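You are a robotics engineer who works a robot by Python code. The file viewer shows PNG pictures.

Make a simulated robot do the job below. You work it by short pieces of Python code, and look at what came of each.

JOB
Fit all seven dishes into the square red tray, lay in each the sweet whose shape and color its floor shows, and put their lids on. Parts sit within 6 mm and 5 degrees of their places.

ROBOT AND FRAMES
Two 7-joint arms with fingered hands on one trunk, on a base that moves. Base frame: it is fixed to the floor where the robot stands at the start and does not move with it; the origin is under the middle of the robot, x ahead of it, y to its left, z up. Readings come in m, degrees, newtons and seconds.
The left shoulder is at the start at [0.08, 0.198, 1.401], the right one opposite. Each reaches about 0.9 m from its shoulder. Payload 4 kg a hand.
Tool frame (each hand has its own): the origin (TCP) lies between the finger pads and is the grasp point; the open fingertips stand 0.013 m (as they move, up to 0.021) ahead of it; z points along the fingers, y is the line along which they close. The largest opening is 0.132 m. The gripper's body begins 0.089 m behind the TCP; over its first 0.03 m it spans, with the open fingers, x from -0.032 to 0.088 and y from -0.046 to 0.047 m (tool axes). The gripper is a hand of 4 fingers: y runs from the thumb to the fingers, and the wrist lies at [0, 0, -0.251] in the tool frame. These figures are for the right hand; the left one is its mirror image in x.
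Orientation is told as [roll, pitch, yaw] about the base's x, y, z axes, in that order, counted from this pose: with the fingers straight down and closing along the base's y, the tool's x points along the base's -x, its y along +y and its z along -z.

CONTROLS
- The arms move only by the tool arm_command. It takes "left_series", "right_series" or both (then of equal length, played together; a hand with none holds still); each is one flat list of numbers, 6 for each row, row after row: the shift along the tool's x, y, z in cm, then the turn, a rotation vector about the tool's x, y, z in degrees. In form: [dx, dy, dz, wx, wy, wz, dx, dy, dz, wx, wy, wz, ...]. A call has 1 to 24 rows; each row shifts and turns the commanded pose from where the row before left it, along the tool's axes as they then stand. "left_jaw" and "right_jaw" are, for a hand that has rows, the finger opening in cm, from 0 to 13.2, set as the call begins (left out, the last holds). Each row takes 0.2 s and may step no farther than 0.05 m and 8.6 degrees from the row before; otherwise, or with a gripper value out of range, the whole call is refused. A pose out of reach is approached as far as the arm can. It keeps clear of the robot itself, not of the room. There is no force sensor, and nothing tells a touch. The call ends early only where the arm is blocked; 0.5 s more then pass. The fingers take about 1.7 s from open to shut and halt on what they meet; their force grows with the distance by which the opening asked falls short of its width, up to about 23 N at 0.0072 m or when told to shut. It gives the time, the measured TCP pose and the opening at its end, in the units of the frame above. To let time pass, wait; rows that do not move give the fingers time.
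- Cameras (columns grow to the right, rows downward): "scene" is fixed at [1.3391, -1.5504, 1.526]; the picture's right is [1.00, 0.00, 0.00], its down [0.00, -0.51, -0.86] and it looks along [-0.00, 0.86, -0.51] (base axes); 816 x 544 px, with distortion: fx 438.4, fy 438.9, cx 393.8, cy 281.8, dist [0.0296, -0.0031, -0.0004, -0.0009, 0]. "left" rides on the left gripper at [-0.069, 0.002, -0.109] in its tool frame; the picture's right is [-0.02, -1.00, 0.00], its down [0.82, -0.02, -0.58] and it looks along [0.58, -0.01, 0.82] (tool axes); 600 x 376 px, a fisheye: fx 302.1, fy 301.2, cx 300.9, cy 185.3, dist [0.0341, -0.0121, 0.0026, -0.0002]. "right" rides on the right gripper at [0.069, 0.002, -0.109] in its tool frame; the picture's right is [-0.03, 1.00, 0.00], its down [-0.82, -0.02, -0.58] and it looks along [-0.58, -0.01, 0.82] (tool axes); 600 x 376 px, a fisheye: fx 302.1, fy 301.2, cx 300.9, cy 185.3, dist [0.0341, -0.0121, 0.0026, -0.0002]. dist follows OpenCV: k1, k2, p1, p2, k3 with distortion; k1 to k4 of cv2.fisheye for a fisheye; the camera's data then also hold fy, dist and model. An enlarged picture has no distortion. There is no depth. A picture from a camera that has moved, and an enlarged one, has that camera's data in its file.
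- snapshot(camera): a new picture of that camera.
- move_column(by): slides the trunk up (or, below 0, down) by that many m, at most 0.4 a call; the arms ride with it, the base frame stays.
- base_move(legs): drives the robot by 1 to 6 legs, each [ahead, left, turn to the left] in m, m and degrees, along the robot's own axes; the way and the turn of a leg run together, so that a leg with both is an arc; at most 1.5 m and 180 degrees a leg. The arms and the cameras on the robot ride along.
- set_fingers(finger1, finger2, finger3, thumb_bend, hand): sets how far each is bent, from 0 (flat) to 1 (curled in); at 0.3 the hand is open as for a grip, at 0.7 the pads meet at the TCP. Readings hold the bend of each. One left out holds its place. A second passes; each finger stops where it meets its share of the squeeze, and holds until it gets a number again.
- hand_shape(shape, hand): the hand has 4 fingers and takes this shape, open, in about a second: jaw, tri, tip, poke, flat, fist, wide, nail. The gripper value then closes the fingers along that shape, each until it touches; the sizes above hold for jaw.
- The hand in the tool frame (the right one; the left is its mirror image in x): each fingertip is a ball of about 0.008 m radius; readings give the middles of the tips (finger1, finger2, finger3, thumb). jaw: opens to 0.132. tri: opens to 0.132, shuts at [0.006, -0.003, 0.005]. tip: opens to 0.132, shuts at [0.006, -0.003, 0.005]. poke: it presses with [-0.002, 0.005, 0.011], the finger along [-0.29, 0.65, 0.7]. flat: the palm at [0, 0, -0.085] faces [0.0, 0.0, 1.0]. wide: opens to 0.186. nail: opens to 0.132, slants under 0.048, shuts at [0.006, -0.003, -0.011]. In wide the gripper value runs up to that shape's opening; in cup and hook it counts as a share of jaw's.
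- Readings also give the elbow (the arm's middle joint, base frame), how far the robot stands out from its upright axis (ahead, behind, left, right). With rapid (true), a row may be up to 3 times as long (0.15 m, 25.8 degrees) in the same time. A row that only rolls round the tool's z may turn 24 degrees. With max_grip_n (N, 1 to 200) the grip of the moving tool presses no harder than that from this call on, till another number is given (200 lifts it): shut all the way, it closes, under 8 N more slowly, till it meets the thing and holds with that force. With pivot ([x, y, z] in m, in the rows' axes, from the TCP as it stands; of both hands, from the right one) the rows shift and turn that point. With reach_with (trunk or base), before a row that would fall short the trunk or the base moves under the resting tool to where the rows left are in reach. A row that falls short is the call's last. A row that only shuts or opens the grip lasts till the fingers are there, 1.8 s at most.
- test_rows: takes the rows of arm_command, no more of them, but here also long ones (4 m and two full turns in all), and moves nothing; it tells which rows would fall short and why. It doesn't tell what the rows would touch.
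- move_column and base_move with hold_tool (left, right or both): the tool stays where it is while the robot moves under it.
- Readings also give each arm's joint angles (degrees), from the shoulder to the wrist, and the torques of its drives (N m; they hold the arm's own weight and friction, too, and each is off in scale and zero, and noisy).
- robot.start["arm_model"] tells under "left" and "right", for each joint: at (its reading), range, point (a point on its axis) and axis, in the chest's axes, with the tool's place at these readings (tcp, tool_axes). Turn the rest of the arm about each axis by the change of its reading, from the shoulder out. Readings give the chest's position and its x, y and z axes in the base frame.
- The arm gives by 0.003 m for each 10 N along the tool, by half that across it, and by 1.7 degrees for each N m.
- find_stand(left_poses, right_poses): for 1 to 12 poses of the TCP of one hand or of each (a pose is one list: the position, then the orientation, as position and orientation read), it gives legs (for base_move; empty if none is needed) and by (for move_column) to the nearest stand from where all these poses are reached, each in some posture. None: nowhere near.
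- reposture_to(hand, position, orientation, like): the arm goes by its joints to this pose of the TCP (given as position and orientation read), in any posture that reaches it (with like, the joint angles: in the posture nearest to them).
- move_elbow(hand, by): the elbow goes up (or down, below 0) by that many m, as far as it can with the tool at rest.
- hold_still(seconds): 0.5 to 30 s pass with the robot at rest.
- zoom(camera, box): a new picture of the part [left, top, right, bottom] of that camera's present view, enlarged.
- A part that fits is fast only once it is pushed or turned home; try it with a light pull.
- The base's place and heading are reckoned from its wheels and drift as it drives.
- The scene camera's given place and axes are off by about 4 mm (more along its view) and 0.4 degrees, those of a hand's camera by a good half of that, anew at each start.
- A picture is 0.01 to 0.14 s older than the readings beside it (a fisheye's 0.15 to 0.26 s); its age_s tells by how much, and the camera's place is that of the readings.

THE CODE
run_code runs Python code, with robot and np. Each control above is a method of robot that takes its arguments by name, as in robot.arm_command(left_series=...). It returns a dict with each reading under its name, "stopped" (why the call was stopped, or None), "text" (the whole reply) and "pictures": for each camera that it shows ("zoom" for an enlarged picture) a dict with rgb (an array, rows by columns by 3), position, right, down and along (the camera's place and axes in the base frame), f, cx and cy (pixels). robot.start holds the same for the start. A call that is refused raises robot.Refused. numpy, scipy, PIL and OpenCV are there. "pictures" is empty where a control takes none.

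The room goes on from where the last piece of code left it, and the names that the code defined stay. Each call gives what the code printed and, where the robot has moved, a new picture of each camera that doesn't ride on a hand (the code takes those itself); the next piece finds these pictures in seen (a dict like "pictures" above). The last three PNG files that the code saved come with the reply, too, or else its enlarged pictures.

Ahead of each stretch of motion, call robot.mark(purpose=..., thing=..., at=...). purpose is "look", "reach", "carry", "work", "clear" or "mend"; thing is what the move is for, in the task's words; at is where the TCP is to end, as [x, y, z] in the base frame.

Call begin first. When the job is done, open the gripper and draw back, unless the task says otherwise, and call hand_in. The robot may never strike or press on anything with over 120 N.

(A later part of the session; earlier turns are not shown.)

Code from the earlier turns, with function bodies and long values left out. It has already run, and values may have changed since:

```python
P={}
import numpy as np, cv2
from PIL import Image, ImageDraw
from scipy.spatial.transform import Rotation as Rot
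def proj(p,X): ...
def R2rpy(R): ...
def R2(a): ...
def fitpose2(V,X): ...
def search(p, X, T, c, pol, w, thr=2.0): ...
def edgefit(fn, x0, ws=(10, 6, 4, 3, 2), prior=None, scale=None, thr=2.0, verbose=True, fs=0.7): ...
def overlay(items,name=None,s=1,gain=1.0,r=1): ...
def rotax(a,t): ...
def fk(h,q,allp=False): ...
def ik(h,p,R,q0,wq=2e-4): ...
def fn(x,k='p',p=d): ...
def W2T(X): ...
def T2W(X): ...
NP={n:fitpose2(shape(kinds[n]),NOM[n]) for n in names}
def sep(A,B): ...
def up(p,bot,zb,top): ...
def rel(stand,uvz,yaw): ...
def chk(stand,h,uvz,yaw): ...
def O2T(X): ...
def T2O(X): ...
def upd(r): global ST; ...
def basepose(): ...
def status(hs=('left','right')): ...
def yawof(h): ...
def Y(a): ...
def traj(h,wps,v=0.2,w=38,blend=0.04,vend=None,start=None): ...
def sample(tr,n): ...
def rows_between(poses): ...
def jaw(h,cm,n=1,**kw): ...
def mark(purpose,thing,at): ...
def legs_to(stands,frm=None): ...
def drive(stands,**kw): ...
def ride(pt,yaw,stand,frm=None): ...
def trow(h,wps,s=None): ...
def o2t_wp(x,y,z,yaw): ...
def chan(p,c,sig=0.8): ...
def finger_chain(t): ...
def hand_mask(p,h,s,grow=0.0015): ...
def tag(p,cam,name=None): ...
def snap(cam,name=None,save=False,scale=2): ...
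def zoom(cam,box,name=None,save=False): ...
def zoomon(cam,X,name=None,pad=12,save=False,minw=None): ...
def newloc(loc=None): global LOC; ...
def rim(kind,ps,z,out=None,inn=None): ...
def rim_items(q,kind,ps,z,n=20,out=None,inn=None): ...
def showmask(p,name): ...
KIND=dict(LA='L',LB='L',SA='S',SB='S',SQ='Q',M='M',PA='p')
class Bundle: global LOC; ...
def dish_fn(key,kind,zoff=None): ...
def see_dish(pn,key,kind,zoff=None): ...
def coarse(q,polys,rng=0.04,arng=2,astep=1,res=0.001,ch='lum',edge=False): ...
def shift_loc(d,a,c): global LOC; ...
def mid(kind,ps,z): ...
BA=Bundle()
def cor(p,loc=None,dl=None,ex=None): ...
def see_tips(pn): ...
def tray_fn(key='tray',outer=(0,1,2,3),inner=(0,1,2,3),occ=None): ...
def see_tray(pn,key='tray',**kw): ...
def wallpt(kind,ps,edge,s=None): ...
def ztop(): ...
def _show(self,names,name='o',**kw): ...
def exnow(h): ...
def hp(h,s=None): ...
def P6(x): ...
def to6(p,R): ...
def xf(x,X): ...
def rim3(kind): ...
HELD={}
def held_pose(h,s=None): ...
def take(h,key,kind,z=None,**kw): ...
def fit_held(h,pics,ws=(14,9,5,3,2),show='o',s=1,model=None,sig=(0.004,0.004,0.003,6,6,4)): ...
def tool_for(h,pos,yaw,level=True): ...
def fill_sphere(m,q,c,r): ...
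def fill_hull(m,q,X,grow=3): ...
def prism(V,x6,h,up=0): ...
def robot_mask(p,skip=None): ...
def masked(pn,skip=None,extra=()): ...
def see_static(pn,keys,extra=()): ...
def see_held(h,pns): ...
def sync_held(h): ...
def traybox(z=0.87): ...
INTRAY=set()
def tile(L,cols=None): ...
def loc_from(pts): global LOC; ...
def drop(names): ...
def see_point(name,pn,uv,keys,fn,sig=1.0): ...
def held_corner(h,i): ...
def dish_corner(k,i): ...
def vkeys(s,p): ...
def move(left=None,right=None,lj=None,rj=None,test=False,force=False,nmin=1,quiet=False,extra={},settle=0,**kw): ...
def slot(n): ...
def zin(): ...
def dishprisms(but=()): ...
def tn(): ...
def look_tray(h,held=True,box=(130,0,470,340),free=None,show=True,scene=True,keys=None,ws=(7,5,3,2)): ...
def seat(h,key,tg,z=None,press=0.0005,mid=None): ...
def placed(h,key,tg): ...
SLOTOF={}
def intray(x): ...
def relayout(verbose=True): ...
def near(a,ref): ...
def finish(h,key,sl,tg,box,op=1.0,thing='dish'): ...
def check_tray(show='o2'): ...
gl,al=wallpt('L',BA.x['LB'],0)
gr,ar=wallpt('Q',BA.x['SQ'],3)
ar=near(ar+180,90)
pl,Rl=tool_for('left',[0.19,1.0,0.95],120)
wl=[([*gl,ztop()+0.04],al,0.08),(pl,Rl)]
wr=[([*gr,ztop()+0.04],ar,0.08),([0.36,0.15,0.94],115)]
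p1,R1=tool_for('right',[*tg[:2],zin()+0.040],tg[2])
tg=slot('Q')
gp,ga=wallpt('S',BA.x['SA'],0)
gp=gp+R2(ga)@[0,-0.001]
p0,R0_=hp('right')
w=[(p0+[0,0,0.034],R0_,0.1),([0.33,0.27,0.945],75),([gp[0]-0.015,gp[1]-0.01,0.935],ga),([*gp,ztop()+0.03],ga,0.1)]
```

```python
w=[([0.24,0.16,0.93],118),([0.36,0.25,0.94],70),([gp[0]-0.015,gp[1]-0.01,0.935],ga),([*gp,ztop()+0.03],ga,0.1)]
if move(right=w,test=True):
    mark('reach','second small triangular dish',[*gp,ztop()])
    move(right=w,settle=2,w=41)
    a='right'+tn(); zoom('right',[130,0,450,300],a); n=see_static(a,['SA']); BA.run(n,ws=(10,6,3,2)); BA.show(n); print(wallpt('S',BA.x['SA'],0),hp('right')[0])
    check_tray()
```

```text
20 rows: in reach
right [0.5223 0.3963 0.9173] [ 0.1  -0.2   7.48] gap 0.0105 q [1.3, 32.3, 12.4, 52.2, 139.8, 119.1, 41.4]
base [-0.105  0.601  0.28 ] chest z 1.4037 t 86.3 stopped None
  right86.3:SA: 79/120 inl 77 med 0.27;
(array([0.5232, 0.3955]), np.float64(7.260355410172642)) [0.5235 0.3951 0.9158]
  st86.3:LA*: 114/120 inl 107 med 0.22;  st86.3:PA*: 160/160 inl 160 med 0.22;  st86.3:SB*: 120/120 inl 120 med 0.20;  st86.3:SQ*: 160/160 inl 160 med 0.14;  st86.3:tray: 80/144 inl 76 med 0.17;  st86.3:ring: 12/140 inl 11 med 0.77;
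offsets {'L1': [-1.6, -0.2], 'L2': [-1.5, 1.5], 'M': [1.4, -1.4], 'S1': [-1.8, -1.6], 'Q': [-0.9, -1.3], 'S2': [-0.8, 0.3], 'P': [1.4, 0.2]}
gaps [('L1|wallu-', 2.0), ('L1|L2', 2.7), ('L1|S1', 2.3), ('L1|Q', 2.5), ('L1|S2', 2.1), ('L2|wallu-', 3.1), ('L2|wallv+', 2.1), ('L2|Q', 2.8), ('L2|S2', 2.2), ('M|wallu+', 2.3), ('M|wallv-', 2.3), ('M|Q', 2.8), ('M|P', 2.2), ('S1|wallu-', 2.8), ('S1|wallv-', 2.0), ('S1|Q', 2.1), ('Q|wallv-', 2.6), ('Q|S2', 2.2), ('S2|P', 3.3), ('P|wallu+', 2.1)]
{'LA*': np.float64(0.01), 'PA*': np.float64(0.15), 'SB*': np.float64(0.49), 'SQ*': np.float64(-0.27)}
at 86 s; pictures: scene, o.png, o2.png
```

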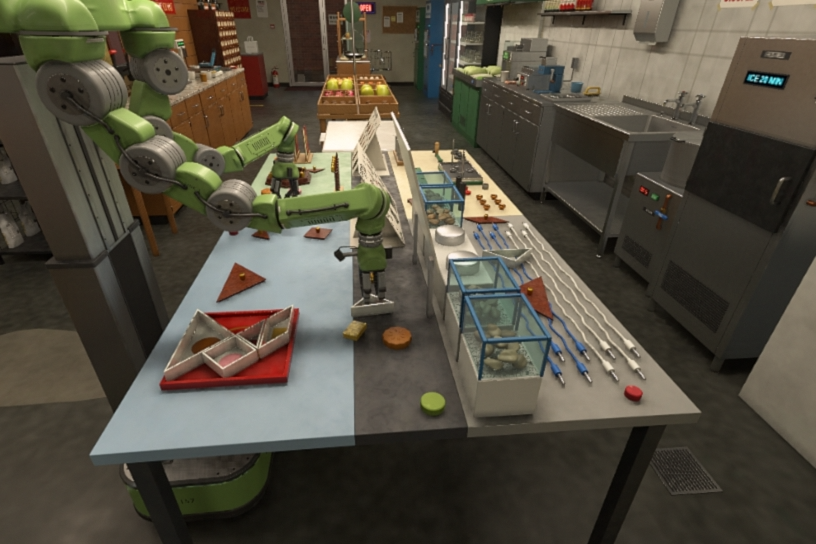

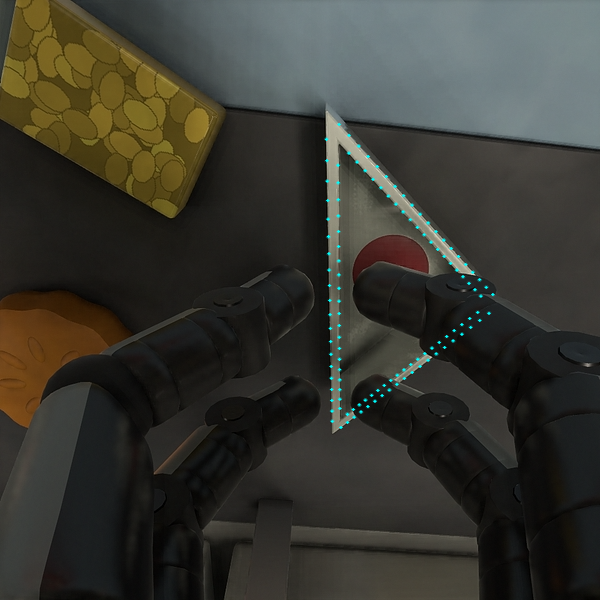

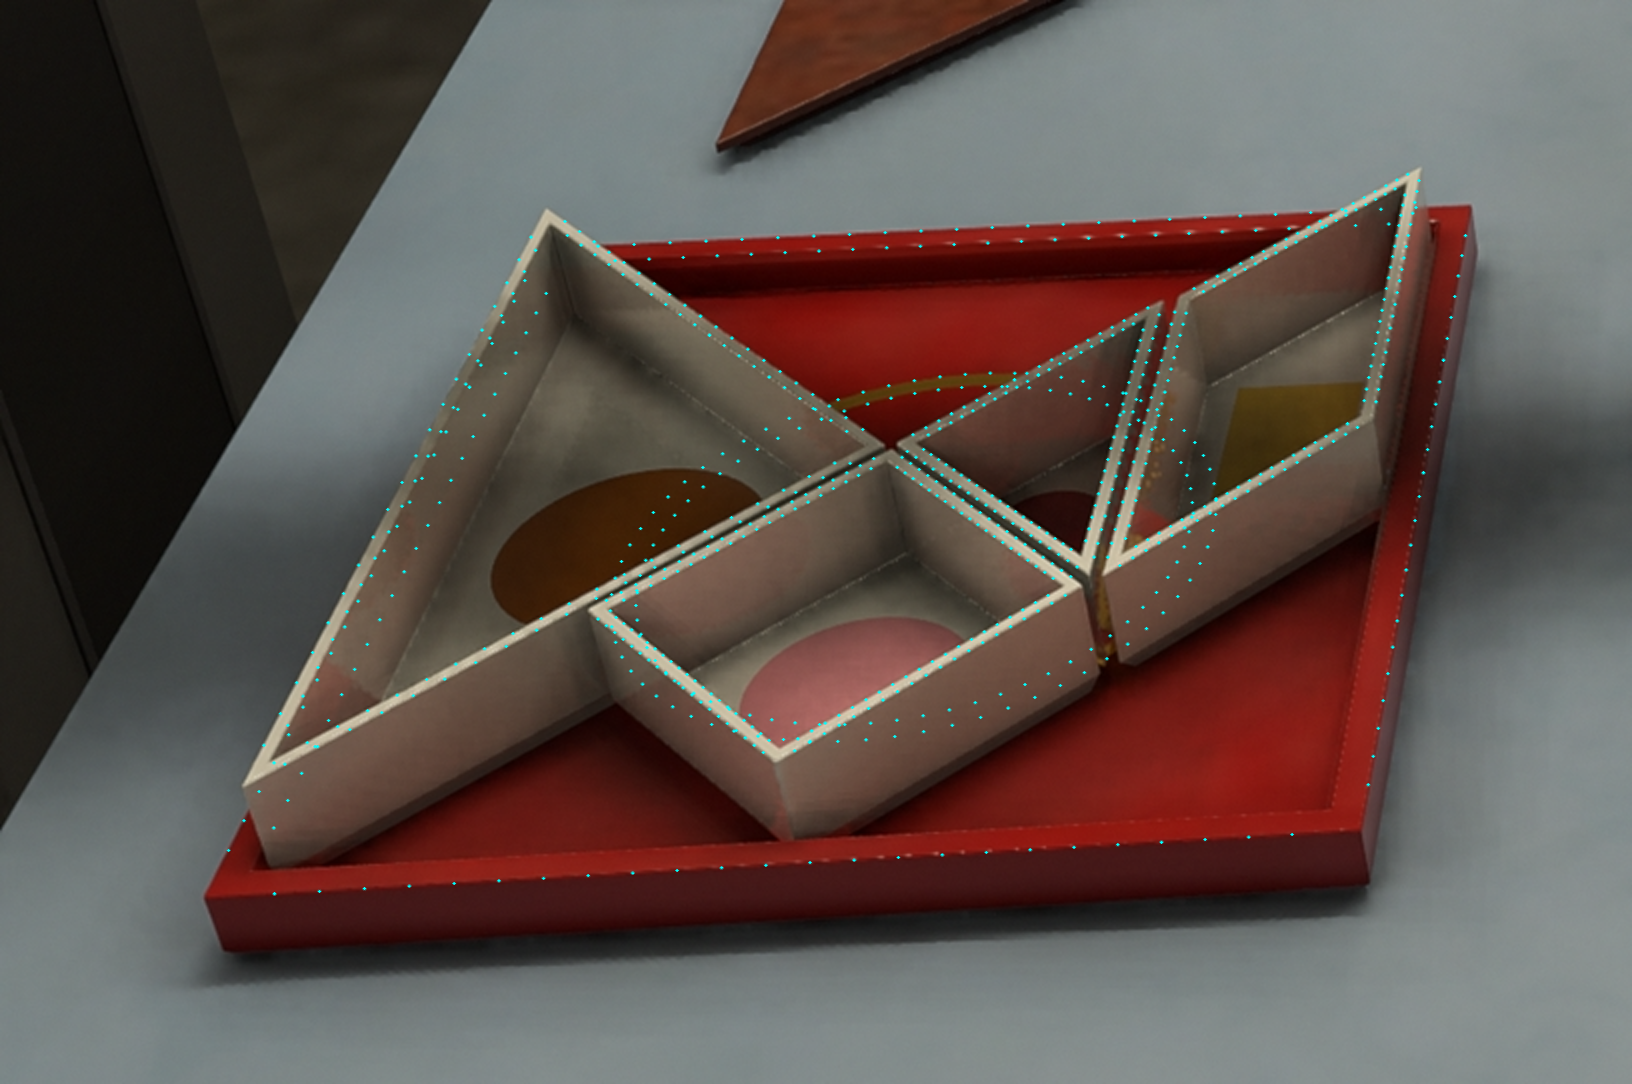

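```python
gp,ga=wallpt('S',BA.x['SA'],0); gp=gp+R2(ga)@[0,-0.001]
move(right=[([*gp,ztop()+0.018],ga),([*gp,ztop()-0.001],ga)],v=0.07)
jaw('right',0); take('right','SA','S')
Nd=np.array([-0.32,0.42,0.])
pl,Rl=tool_for('left',[0.27,0.83,0.955],150)
mark('carry','second small triangular dish',[0.137,0.165,0.89])
move(right=[([*gp,ztop()+0.045],ga,0.1),ride((0.14,0.17,0.945),0,Nd)],left=[(pl,Rl)],v=0.15)
zoom('right',[170,0,470,300],'right'+tn()); fit_held('right',[P['right'+tn()]],ws=(20,12,6,3,2),sig=(0.002,0.002,0.003,4,2,2),show=None)
if HELD['right']['rel'][0][2]<0.003:
    drive([Nd]); newloc(); upd(robot.hold_still(seconds=0.5))
    t=tn(); zoom('right',[100,0,560,340],'r'+t); zoom('left',[90,0,400,340],'left'+t); fit_held('left',[P['left'+t]],ws=(12,6,3,2),show=None)
    d_,a_,c_,sc=coarse(cor(masked('r'+t)),[mid(KIND[k],BA.x[k],zin()) for k in INTRAY],rng=0.025); print(d_,a_,sc); shift_loc(d_,a_,c_)
    n=look_tray('right',box=(170,0,560,340),ws=(8,6,4,2)); print(slot('S1'))
```

```text
right [0.5236 0.3942 0.883 ] [-0.    0.1   7.37] gap 0.0105 q [1.3, 34.7, 7.8, 48.7, 144.0, 111.0, 45.7]
base [-0.105  0.6    0.266] chest z 1.4037 t 87.6 stopped None
right gap 0.0002 bend [0.7, 0.7, 0.71, 0.7] None
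left [0.2897 0.8634 0.9485] [  9.3    0.8  150.27] gap 0.0 q [17.0, -23.9, 52.7, 81.3, 120.1, 156.8, -21.8]
right [0.3569 0.3524 0.9456] [0.   0.   0.27] gap 0.0008 q [8.0, -8.5, 35.6, 86.3, 118.8, 149.3, 20.8]
base [-0.105  0.6    0.266] chest z 1.4102 t 91.1 stopped None
  fit: 64/144 pts, inl 52, med 0.50px
right held at [ 0.3584  0.3713  0.9445  1.5326 -2.7369  0.914 ] in tool [ -0.0018   0.0189   0.0012   1.456    2.7211 179.5158]
legs [[-0.2158, -0.1797, -0.27]]
left [0.0757 0.6852 0.947 ] [  9.4    0.7  149.87] gap 0.0 q [16.9, -23.9, 52.8, 81.2, 120.0, 156.8, -21.8]
right [0.1402 0.1749 0.9446] [-0.1   0.    0.17] gap 0.0008 q [8.0, -8.3, 35.5, 86.2, 118.8, 149.3, 20.7]
base [-0.324  0.419  0.366] chest z 1.4085 t 93.3 stopped None
  fit: 82/144 pts, inl 79, med 0.26px
left held at [  0.0515   0.6469   0.9538   0.127    0.6471 149.7096] in tool [  0.0001   0.0394   0.0014  -9.2254   0.1852 179.9974]
[0.001 0.001] 0.0 2.2256422
  right93.8:tray: 81/144 inl 80 med 0.17;  right93.8:ring: 8/140 inl 5 med 0.70;  right93.8:LA*: 66/120 inl 52 med 0.34;  right93.8:PA*: 0/160 inl 0 med -1.00;  right93.8:SB*: 0/120 inl 0 med -1.00;  right93.8:SQ*: 0/160 inl 0 med -1.00;  s93.8:tray: 86/144 inl 76 med 0.16;  s93.8:ring: 13/140 inl 11 med 0.71;  s93.8:LA*: 47/120 inl 47 med 0.08;  s93.8:PA*: 160/160 inl 160 med 0.14;  s93.8:SB*: 120/120 inl 120 med 0.13;  s93.8:SQ*: 117/160 inl 117 med 0.13;  right93.8:heldright: 49/144 inl 45 med 0.28;  s93.8:heldright: 35/144 inl 35 med 0.16;
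right held at [ 0.1358  0.1884  0.9464 -0.8875 -1.6517  0.553 ] in tool [ -0.0003   0.0188  -0.0007  -0.9896   1.5982 179.4812]
[0.1353 0.1836 0.049 ]
at 94 s; pictures: scene, o.png
```

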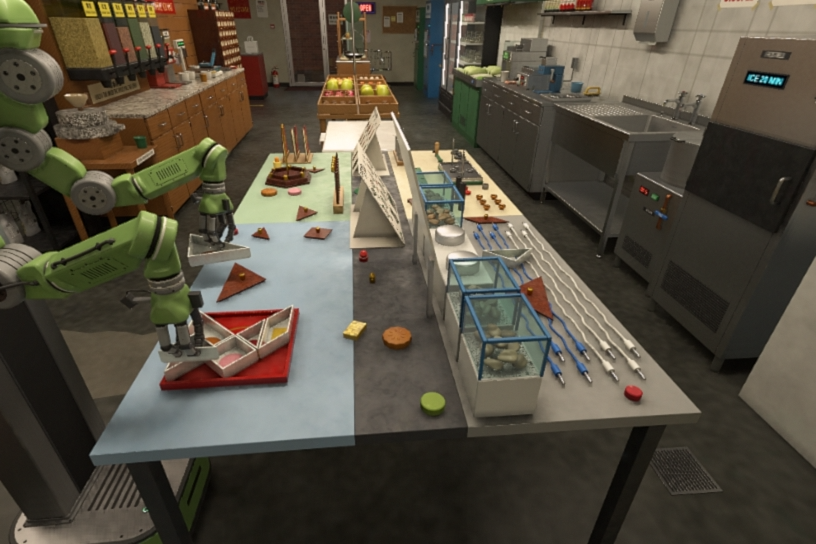

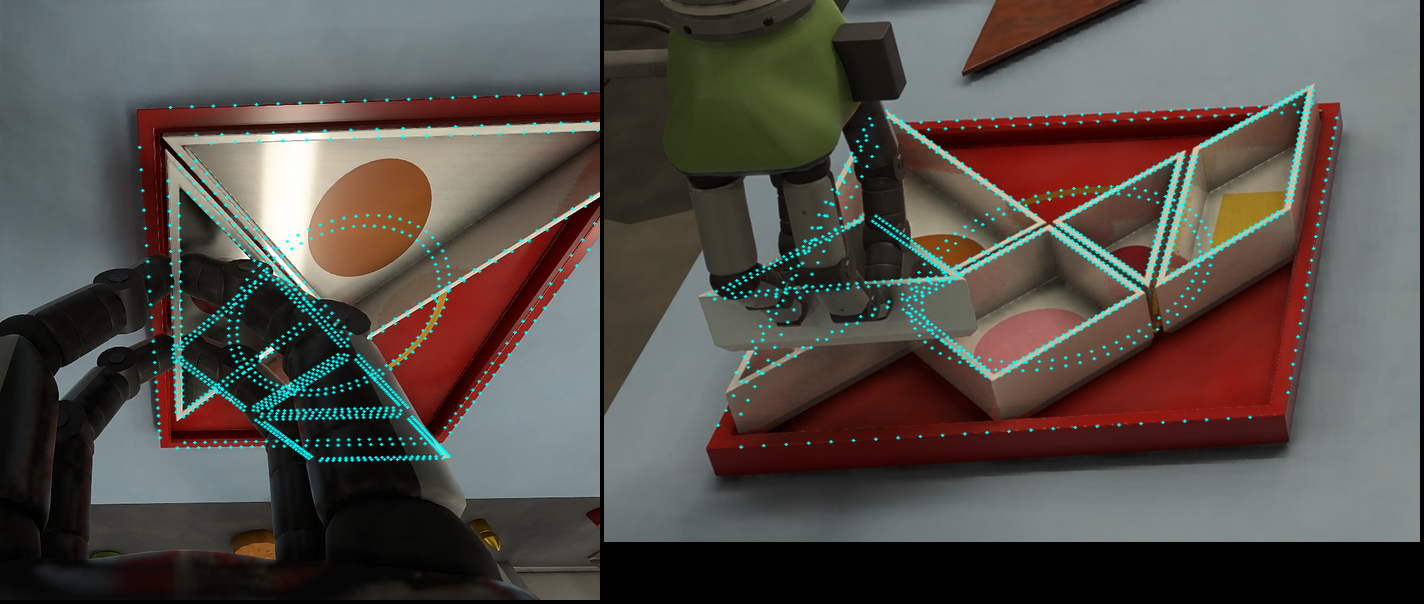

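```python
tg=slot('S1'); p1,R1=tool_for('right',[*tg[:2],zin()+0.037],tg[2])
move(right=[(p1,R1,0.06)],settle=2)
n=look_tray('right',box=(200,0,460,300),ws=(8,6,4,2),show=False); print(slot('S1')); BA.show([k for k in n if 'held' in k or 'LA' in k],s=1.3)
```

```text
right [0.1359 0.167  0.9288] [ 1.1  1.7 -0.5] gap 0.0007 q [9.0, -6.1, 32.3, 84.4, 121.6, 147.0, 22.5]
base [-0.325  0.418  0.298] chest z 1.409 t 95.8 stopped None
  right95.8:tray: 40/144 inl 40 med 0.22;  right95.8:ring: 0/140 inl 0 med -1.00;  right95.8:LA*: 30/120 inl 24 med 0.75;  right95.8:PA*: 0/160 inl 0 med -1.00;  right95.8:SB*: 0/120 inl 0 med -1.00;  right95.8:SQ*: 6/160 inl 6 med 0.16;  s95.8:tray: 87/144 inl 75 med 0.17;  s95.8:ring: 12/140 inl 12 med 0.69;  s95.8:LA*: 45/120 inl 45 med 0.07;  s95.8:PA*: 160/160 inl 160 med 0.13;  s95.8:SB*: 120/120 inl 120 med 0.12;  s95.8:SQ*: 110/160 inl 110 med 0.12;  right95.8:heldright: 61/144 inl 45 med 0.52;  s95.8:heldright: 37/144 inl 36 med 0.28;
right held at [0.1374 0.1853 0.9305 0.3316 0.8257 0.1004] in tool [ -0.0004   0.0189  -0.0016  -0.7926   0.9169 179.4501]
[0.1353 0.1836 0.0493]
at 96 s; pictures: scene, o.png
```

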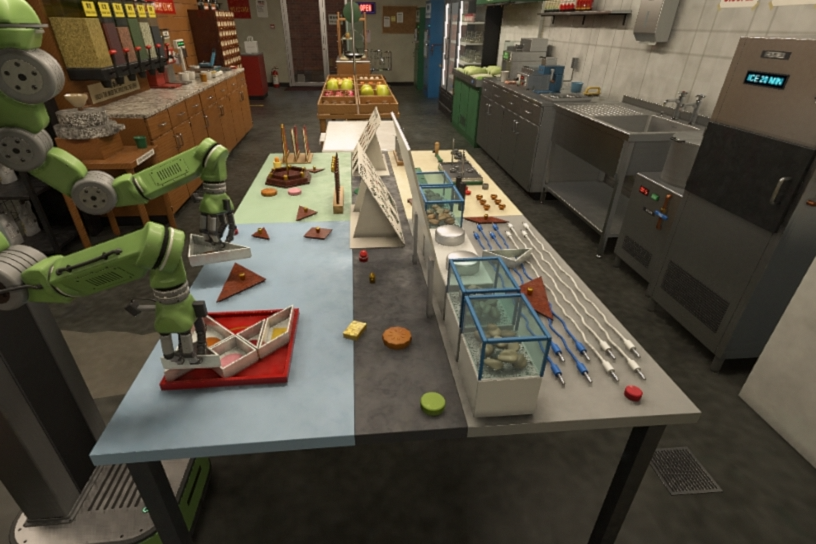

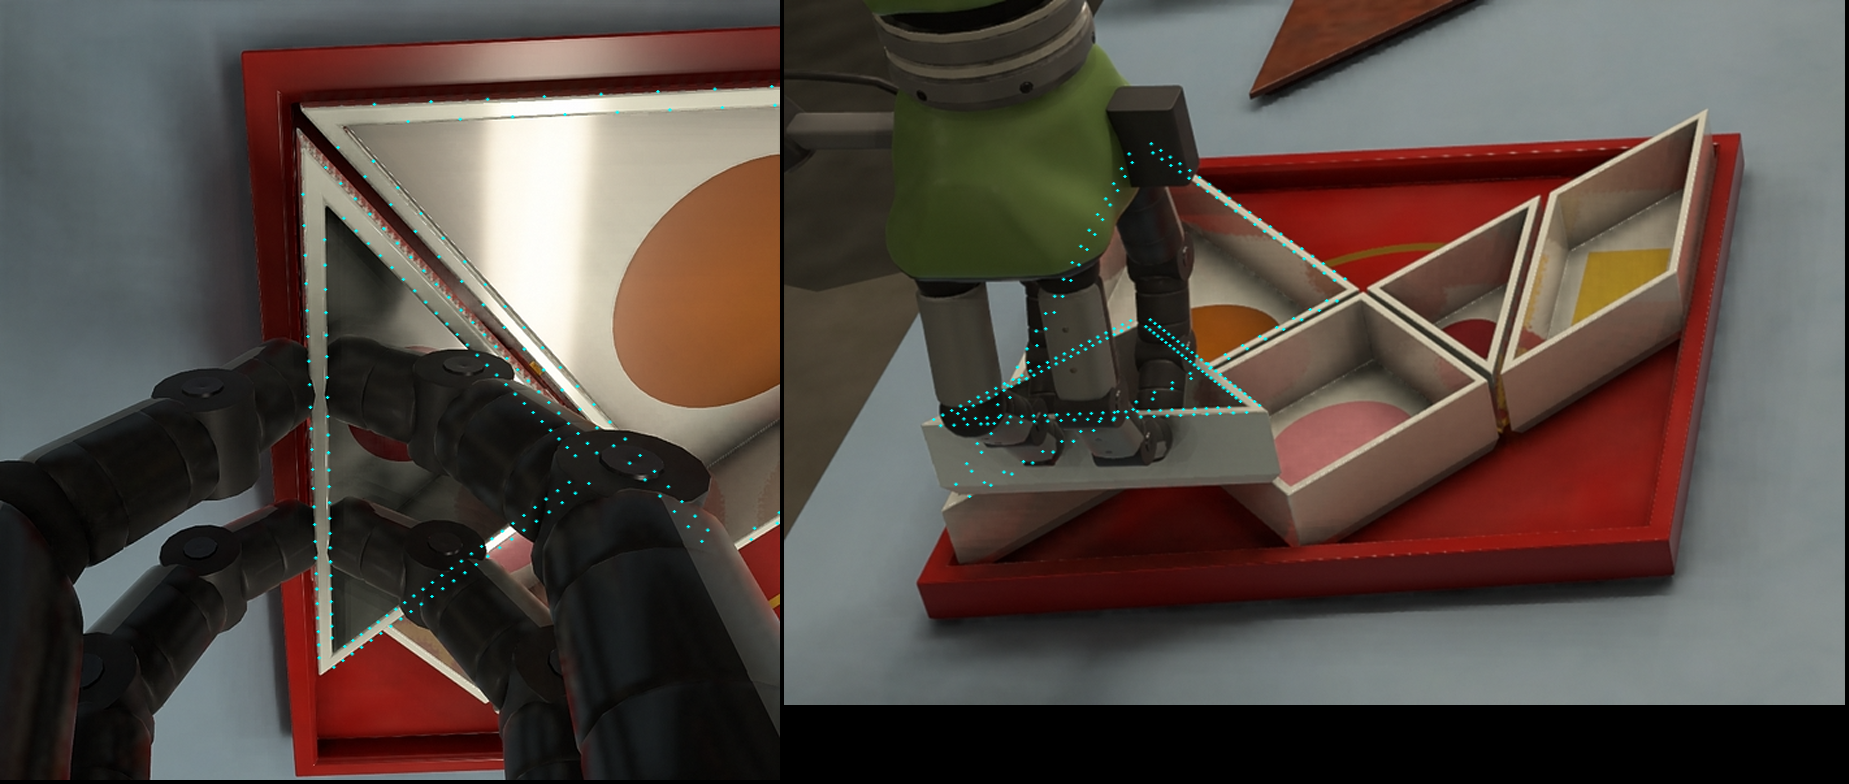

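```python
tg=slot('S1'); finish('right','SA','S1',tg,[200,0,460,300],0.8,'second small triangular dish')
p0,R0_=hp('right')
wr=[(p0+[0,0,0.034],R0_,0.1),([0.12,0.07,0.96],-15),([0.07,-0.02,0.99],-30)]
move(right=wr,v=0.2)
tg=slot('L2'); p1,R1=tool_for('left',[*tg[:2],zin()+0.040],tg[2]); print(p1,R2rpy(R1))
w=[(p1+[-0.01,0.04,0.012],R1),(p1,R1,0.1)]
if move(left=w,test=True,v=0.15):
    mark('carry','second large triangular dish',p1-[0,0,0.04])
    check_tray(None); tg=slot('L2')
    move(left=w,v=0.15,settle=2)
    n=look_tray('left',box=(60,0,420,350),ws=(10,6,4,2)); print(tg); relayout()
```

```text
right [0.1342 0.165  0.8908] [ 0.7   0.6  -0.49] gap 0.0009 q [9.1, -4.4, 24.1, 85.9, 130.4, 134.8, 31.3]
base [-0.325  0.418  0.315] chest z 1.409 t 97.2 stopped None
  fit: 65/144 pts, inl 59, med 0.33px
right held at [ 0.135   0.1837  0.8948 -1.6087  2.5326  0.1422] in tool [ -0.0003   0.0186  -0.0036  -2.3561  -1.9226 179.4715]
error [-0.0002  0.      0.0027] [-1.6  2.5] 0.09
Traceback (most recent call last):
  File "code54", line 2, in <module>
    tg=slot('S1'); finish('right','SA','S1',tg,[200,0,460,300],0.8,'second small triangular dish')
                   ~~~~~~^^^^^^^^^^^^^^^^^^^^^^^^^^^^^^^^^^^^^^^^^^^^^^^^^^^^^^^^^^^^^^^^^^^^^^^^^
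  File "code46", line 5, in finish
    if abs(e[2])>0.003 or np.abs(x[3:5]).max()>2.5: raise RuntimeError('not seated')
                                                    ^^^^^^^^^^^^^^^^^^^^^^^^^^^^^^^^
RuntimeError: not seated
at 97 s; pictures: scene, 273_zoom.png
```

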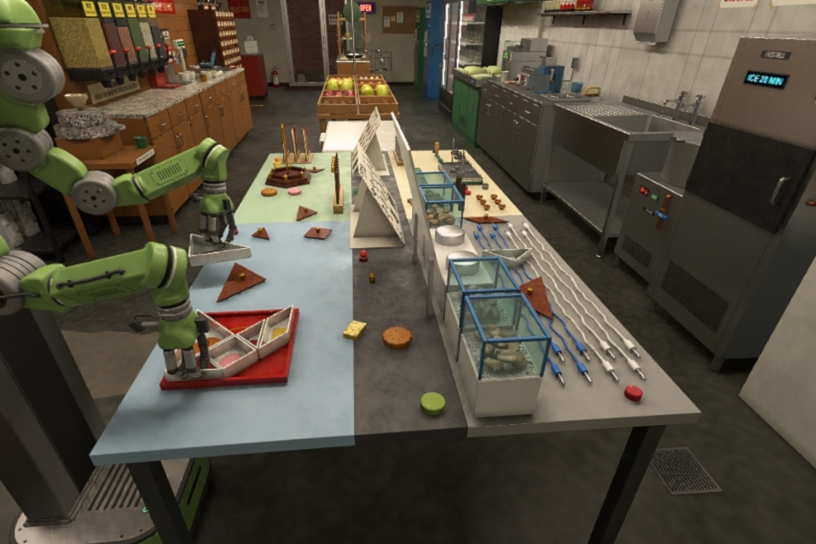

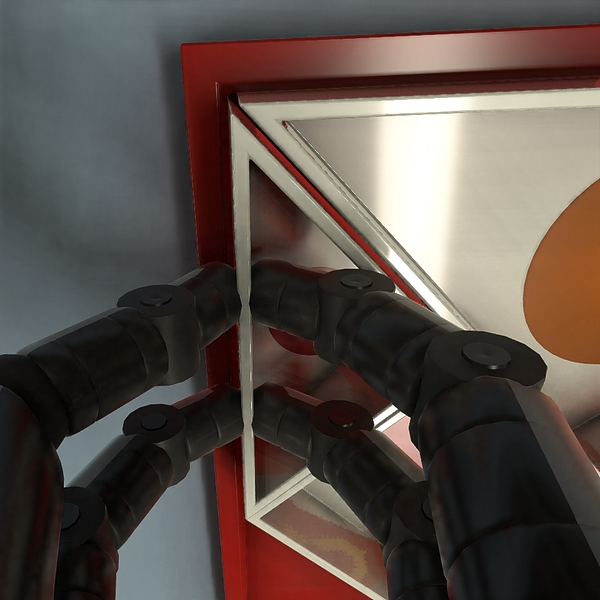

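```python
zoomon('scene',xf(held_pose('right'),rim3('S')[0]),'sc',save=True)
x=fit_held('right',[P['chk'],masked('sc','right')],ws=(8,5,3,2),s=1.3); print(zin())
```

```text
fit: 105/288 pts, inl 96, med 0.47px
right held at [ 0.1357  0.1838  0.8927  0.2395 -0.0622  0.1175] in tool [ -0.0009   0.0187  -0.0014  -0.5073   0.6723 179.4623]
0.8921264924598483
at 97 s; pictures: sc.png, o.png
```

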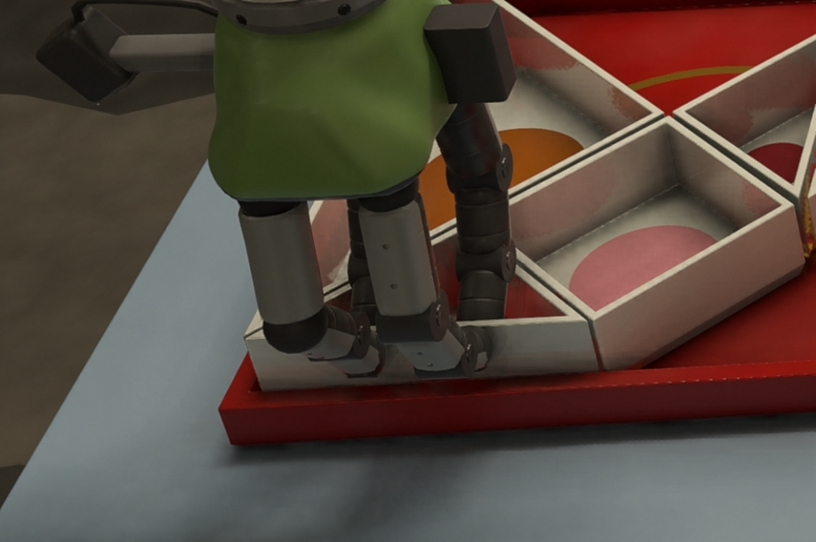

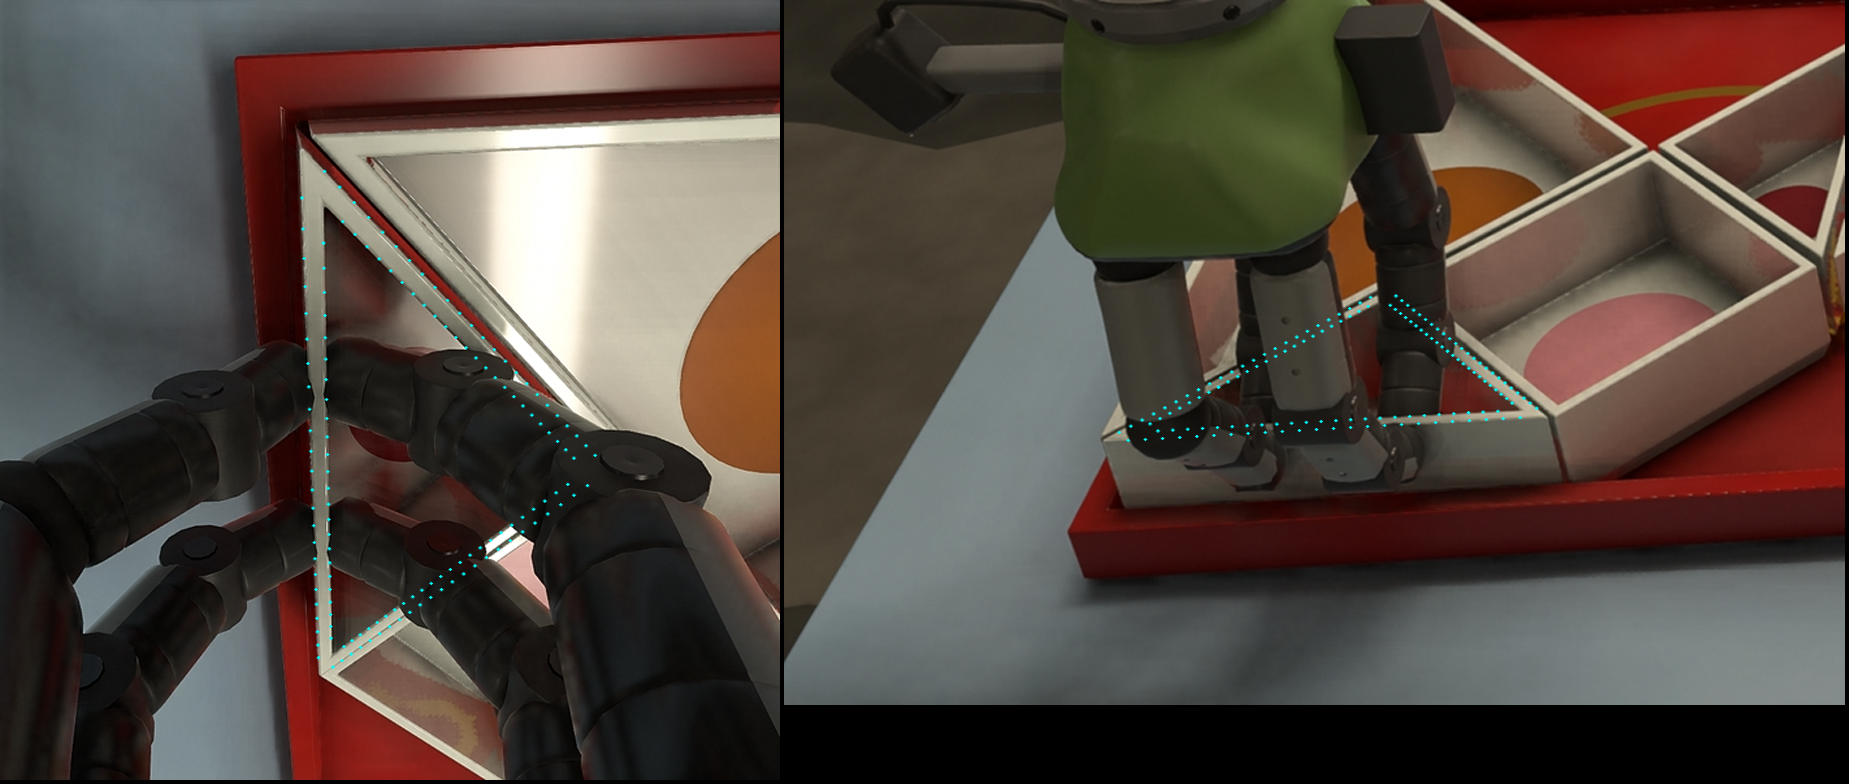

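```python
mark('clear','second small triangular dish',[0.07,-0.02,0.99])
jaw('right',0.8); k=placed('right','SA',np.r_[x[:2],x[5]]); SLOTOF[k]='S1'
p0,R0_=hp('right')
wr=[(p0+[0,0,0.034],R0_,0.1),([0.13,0.07,0.96],-25),([0.09,0.0,1.0],-60)]
move(right=wr,v=0.2,w=41)
check_tray(None)
tg=slot('L2'); p1,R1=tool_for('left',[*tg[:2],zin()+0.040],tg[2]); print(p1,R2rpy(R1))
w=[(p1+[-0.01,0.04,0.012],R1),(p1,R1,0.1)]
if move(left=w,test=True,v=0.15):
    mark('carry','second large triangular dish',p1-[0,0,0.04])
    move(left=w,v=0.15,settle=2)
    n=look_tray('left',box=(60,0,420,350),ws=(10,6,4,2)); print(tg); relayout(); snap('right','Rway',True)
```

```text
right gap 0.0092 bend [0.69, 0.69, 0.7, 0.68] None
right [ 0.0902 -0.0011  1.0003] [  0.     0.3  -60.09] gap 0.0082 q [34.2, -9.5, 52.4, 75.2, 105.0, 165.0, 40.7]
base [-0.325  0.418  0.315] chest z 1.4048 t 101.1 stopped None
  st101.1:LA*: 120/120 inl 120 med 0.07;  st101.1:PA*: 160/160 inl 160 med 0.13;  st101.1:SA*: 120/120 inl 120 med 0.10;  st101.1:SB*: 120/120 inl 120 med 0.11;  st101.1:SQ*: 160/160 inl 160 med 0.12;  st101.1:tray: 76/144 inl 74 med 0.12;  st101.1:ring: 12/140 inl 11 med 0.68;
offsets {'L1': [-1.5, -0.2], 'L2': [-1.3, 1.5], 'M': [1.5, -1.5], 'S1': [-1.2, -0.9], 'Q': [-0.8, -1.5], 'S2': [-0.7, 0.2], 'P': [1.5, -0.0]}
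gaps [('L1|wallu-', 2.1), ('L1|L2', 2.7), ('L1|S1', 2.0), ('L1|Q', 2.5), ('L1|S2', 2.0), ('L2|wallu-', 3.3), ('L2|wallv+', 2.2), ('L2|Q', 2.8), ('L2|S2', 2.3), ('M|wallu+', 2.2), ('M|wallv-', 2.2), ('M|Q', 2.7), ('M|P', 2.2), ('S1|wallu-', 3.4), ('S1|wallv-', 2.7), ('S1|Q', 1.0), ('Q|wallv-', 2.5), ('Q|S2', 2.2), ('S2|P', 3.3), ('P|wallu+', 2.1)]
{'LA*': np.float64(0.0), 'PA*': np.float64(0.15), 'SA*': np.float64(0.08), 'SB*': np.float64(0.45), 'SQ*': np.float64(-0.32)}
[0.1954 0.4059 0.9271] [   9.2254    0.1832 -179.9236]
13 rows: in reach
left [0.1969 0.4065 0.9262] [   9.3     0.3  -179.69] gap 0.0004 q [-21.4, 12.0, 23.7, 70.3, 143.3, 127.5, 68.2]
base [-0.325  0.418  0.315] chest z 1.4054 t 104.8 stopped None
  left104.8:tray: 16/168 inl 14 med 0.44;  left104.8:ring: 0/140 inl 0 med -1.00;  left104.8:LA*: 16/120 inl 16 med 0.11;  left104.8:PA*: 0/160 inl 0 med -1.00;  left104.8:SA*: 0/120 inl 0 med -1.00;  left104.8:SB*: 4/120 inl 4 med 0.24;  left104.8:SQ*: 74/160 inl 74 med 0.16;  s104.8:tray: 37/144 inl 34 med 0.16;  s104.8:ring: 0/140 inl 0 med -1.00;  s104.8:LA*: 106/120 inl 106 med 0.10;  s104.8:PA*: 154/160 inl 154 med 0.17;  s104.8:SA*: 120/120 inl 120 med 0.11;  s104.8:SB*: 120/120 inl 120 med 0.14;  s104.8:SQ*: 160/160 inl 160 med 0.12;  left104.8:heldleft: 88/144 inl 82 med 0.19;  s104.8:heldleft: 115/144 inl 112 med 0.18;
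left held at [   0.1978    0.3671    0.931    -0.3404    0.1981 -179.7611] in tool [  0.0005   0.0391   0.0016  -9.69     0.0721 179.9077]
[  0.1956   0.3668 180.0493]
offsets {'L1': [-1.6, -0.2], 'L2': [-1.4, 1.5], 'M': [1.4, -1.4], 'S1': [-1.3, -0.8], 'Q': [-0.8, -1.3], 'S2': [-0.7, 0.3], 'P': [1.4, 0.0]}
gaps [('L1|wallu-', 2.0), ('L1|L2', 2.7), ('L1|S1', 2.0), ('L1|Q', 2.5), ('L1|S2', 2.1), ('L2|wallu-', 3.2), ('L2|wallv+', 2.1), ('L2|Q', 2.8), ('L2|S2', 2.3), ('M|wallu+', 2.2), ('M|wallv-', 2.2), ('M|Q', 2.8), ('M|P', 2.2), ('S1|wallu-', 3.4), ('S1|wallv-', 2.8), ('S1|Q', 1.0), ('Q|wallv-', 2.6), ('Q|S2', 2.2), ('S2|P', 3.3), ('P|wallu+', 2.1)]
at 105 s; pictures: scene, o.png, Rway.png
```

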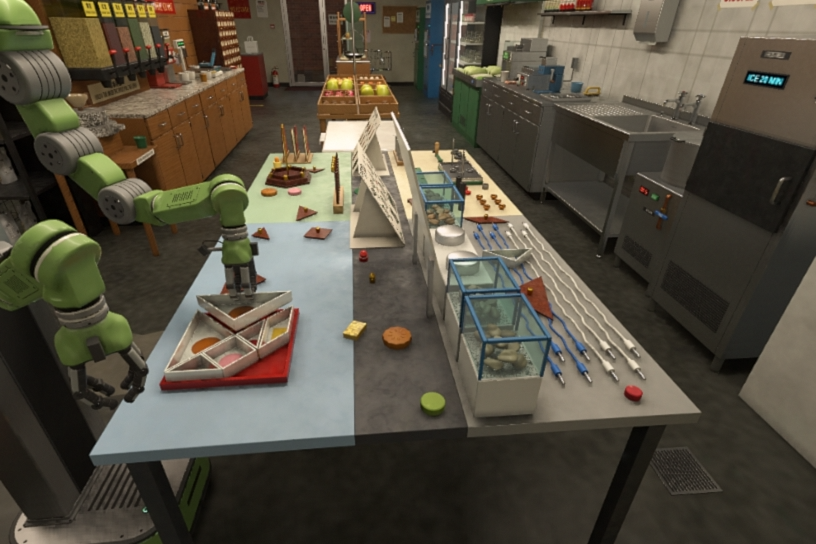

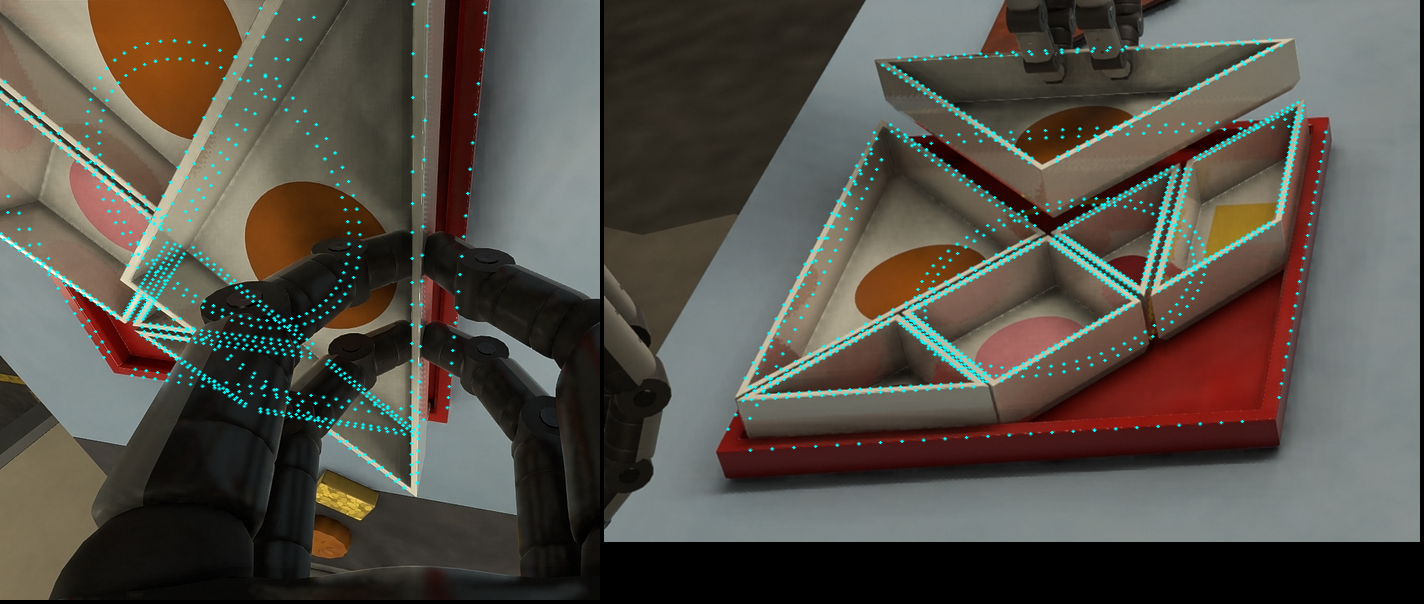

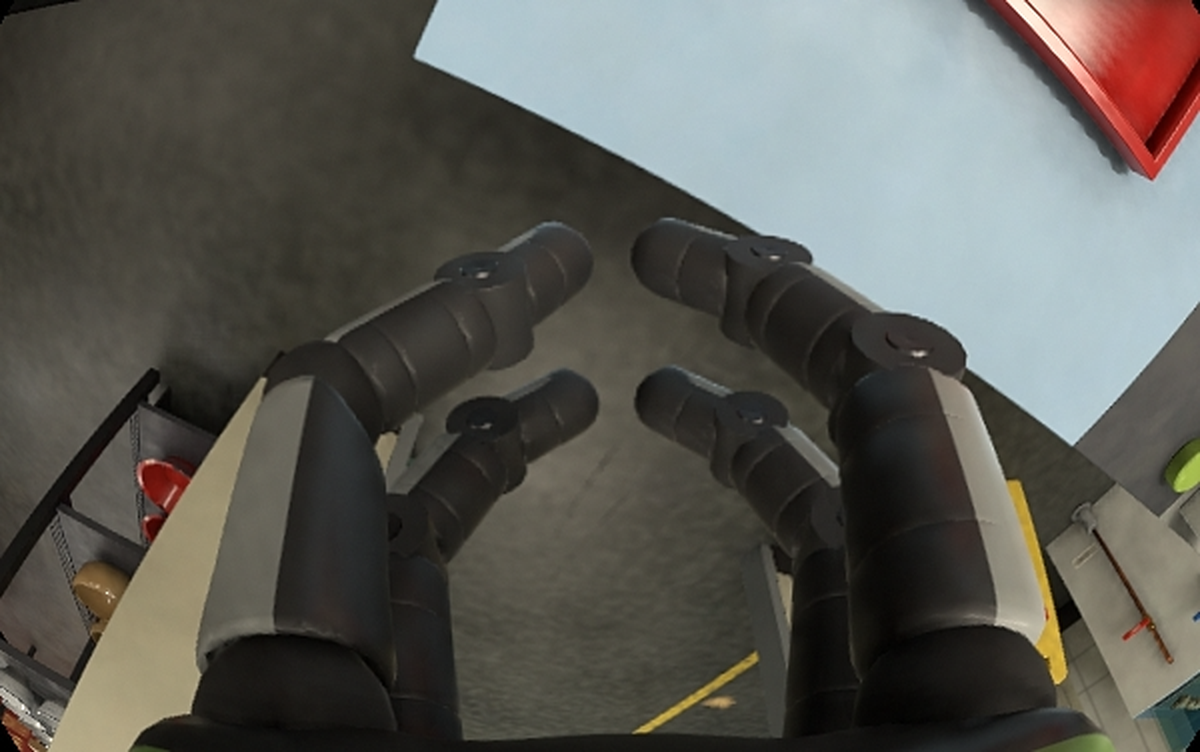

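```python
tg=slot('L2'); tg[2]=near(tg[2],-180); finish('left','LB','L2',tg,[60,0,420,350],1.1,'second large triangular dish')
def floormap(pics,name,x0=-1.3,x1=2.6,y0=-2.0,y1=1.2,res=0.005):
    L=[]
    for p in pics:
        q=cor(p); xs=np.arange(x0,x1,res); ys=np.arange(y1,y0,-res); XX,YY=np.meshgrid(xs,ys); X=np.c_[XX.ravel(),YY.ravel(),np.zeros(XX.size)]
        uv=proj(q,X).astype(np.float32); uv[((X-q['position'])@q['along'])<0.05]=-99
        im=cv2.remap(np.clip(p['rgb']*1.5,0,255).astype(np.uint8),uv[:,0].reshape(XX.shape),uv[:,1].reshape(XX.shape),cv2.INTER_LINEAR)
        px=lambda x,y:(int((x-x0)/res),int((y1-y)/res))
        for x in np.arange(-1,x1,0.5):
            cv2.putText(im,f'{x:.1f}',(px(x,0)[0]-10,12),0,0.45,(255,255,0),1)
            for y in np.arange(-2,y1,0.5): cv2.drawMarker(im,px(x,y),(0,255,255),cv2.MARKER_CROSS,7,1)
        for y in np.arange(-1.5,y1,0.5): cv2.putText(im,f'{y:.1f}',(0,px(0,y)[1]+4),0,0.45,(255,255,0),1)
        cv2.rectangle(im,px(0,0),px(1.163,2.1),(255,0,255),1); L.append(im)
    Image.fromarray(tile(L)).save(name+'.png')
P['s_S0']['cam']='scene'
floormap([P['Rway'],P['R0'],P['s_S0'],P['L10']],'fm')
```

```text
left [0.1949 0.4055 0.8875] [   9.7     0.2  -179.84] gap 0.0004 q [-21.4, 13.1, 18.7, 68.3, 148.9, 118.3, 72.8]
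base [-0.324  0.419  0.26 ] chest z 1.4054 t 106.3 stopped None
  fit: 86/144 pts, inl 86, med 0.18px
left held at [   0.1948    0.3662    0.893     0.0352    0.079  -180.0603] in tool [   0.0004    0.0391    0.0014   -9.6747    0.1342 -179.8866]
error [-0.0008 -0.0005  0.0011] [0.  0.1] -0.11
left gap 0.0112 bend [0.67, 0.67, 0.67, 0.67] None
at 108 s; pictures: scene, fm.png
```

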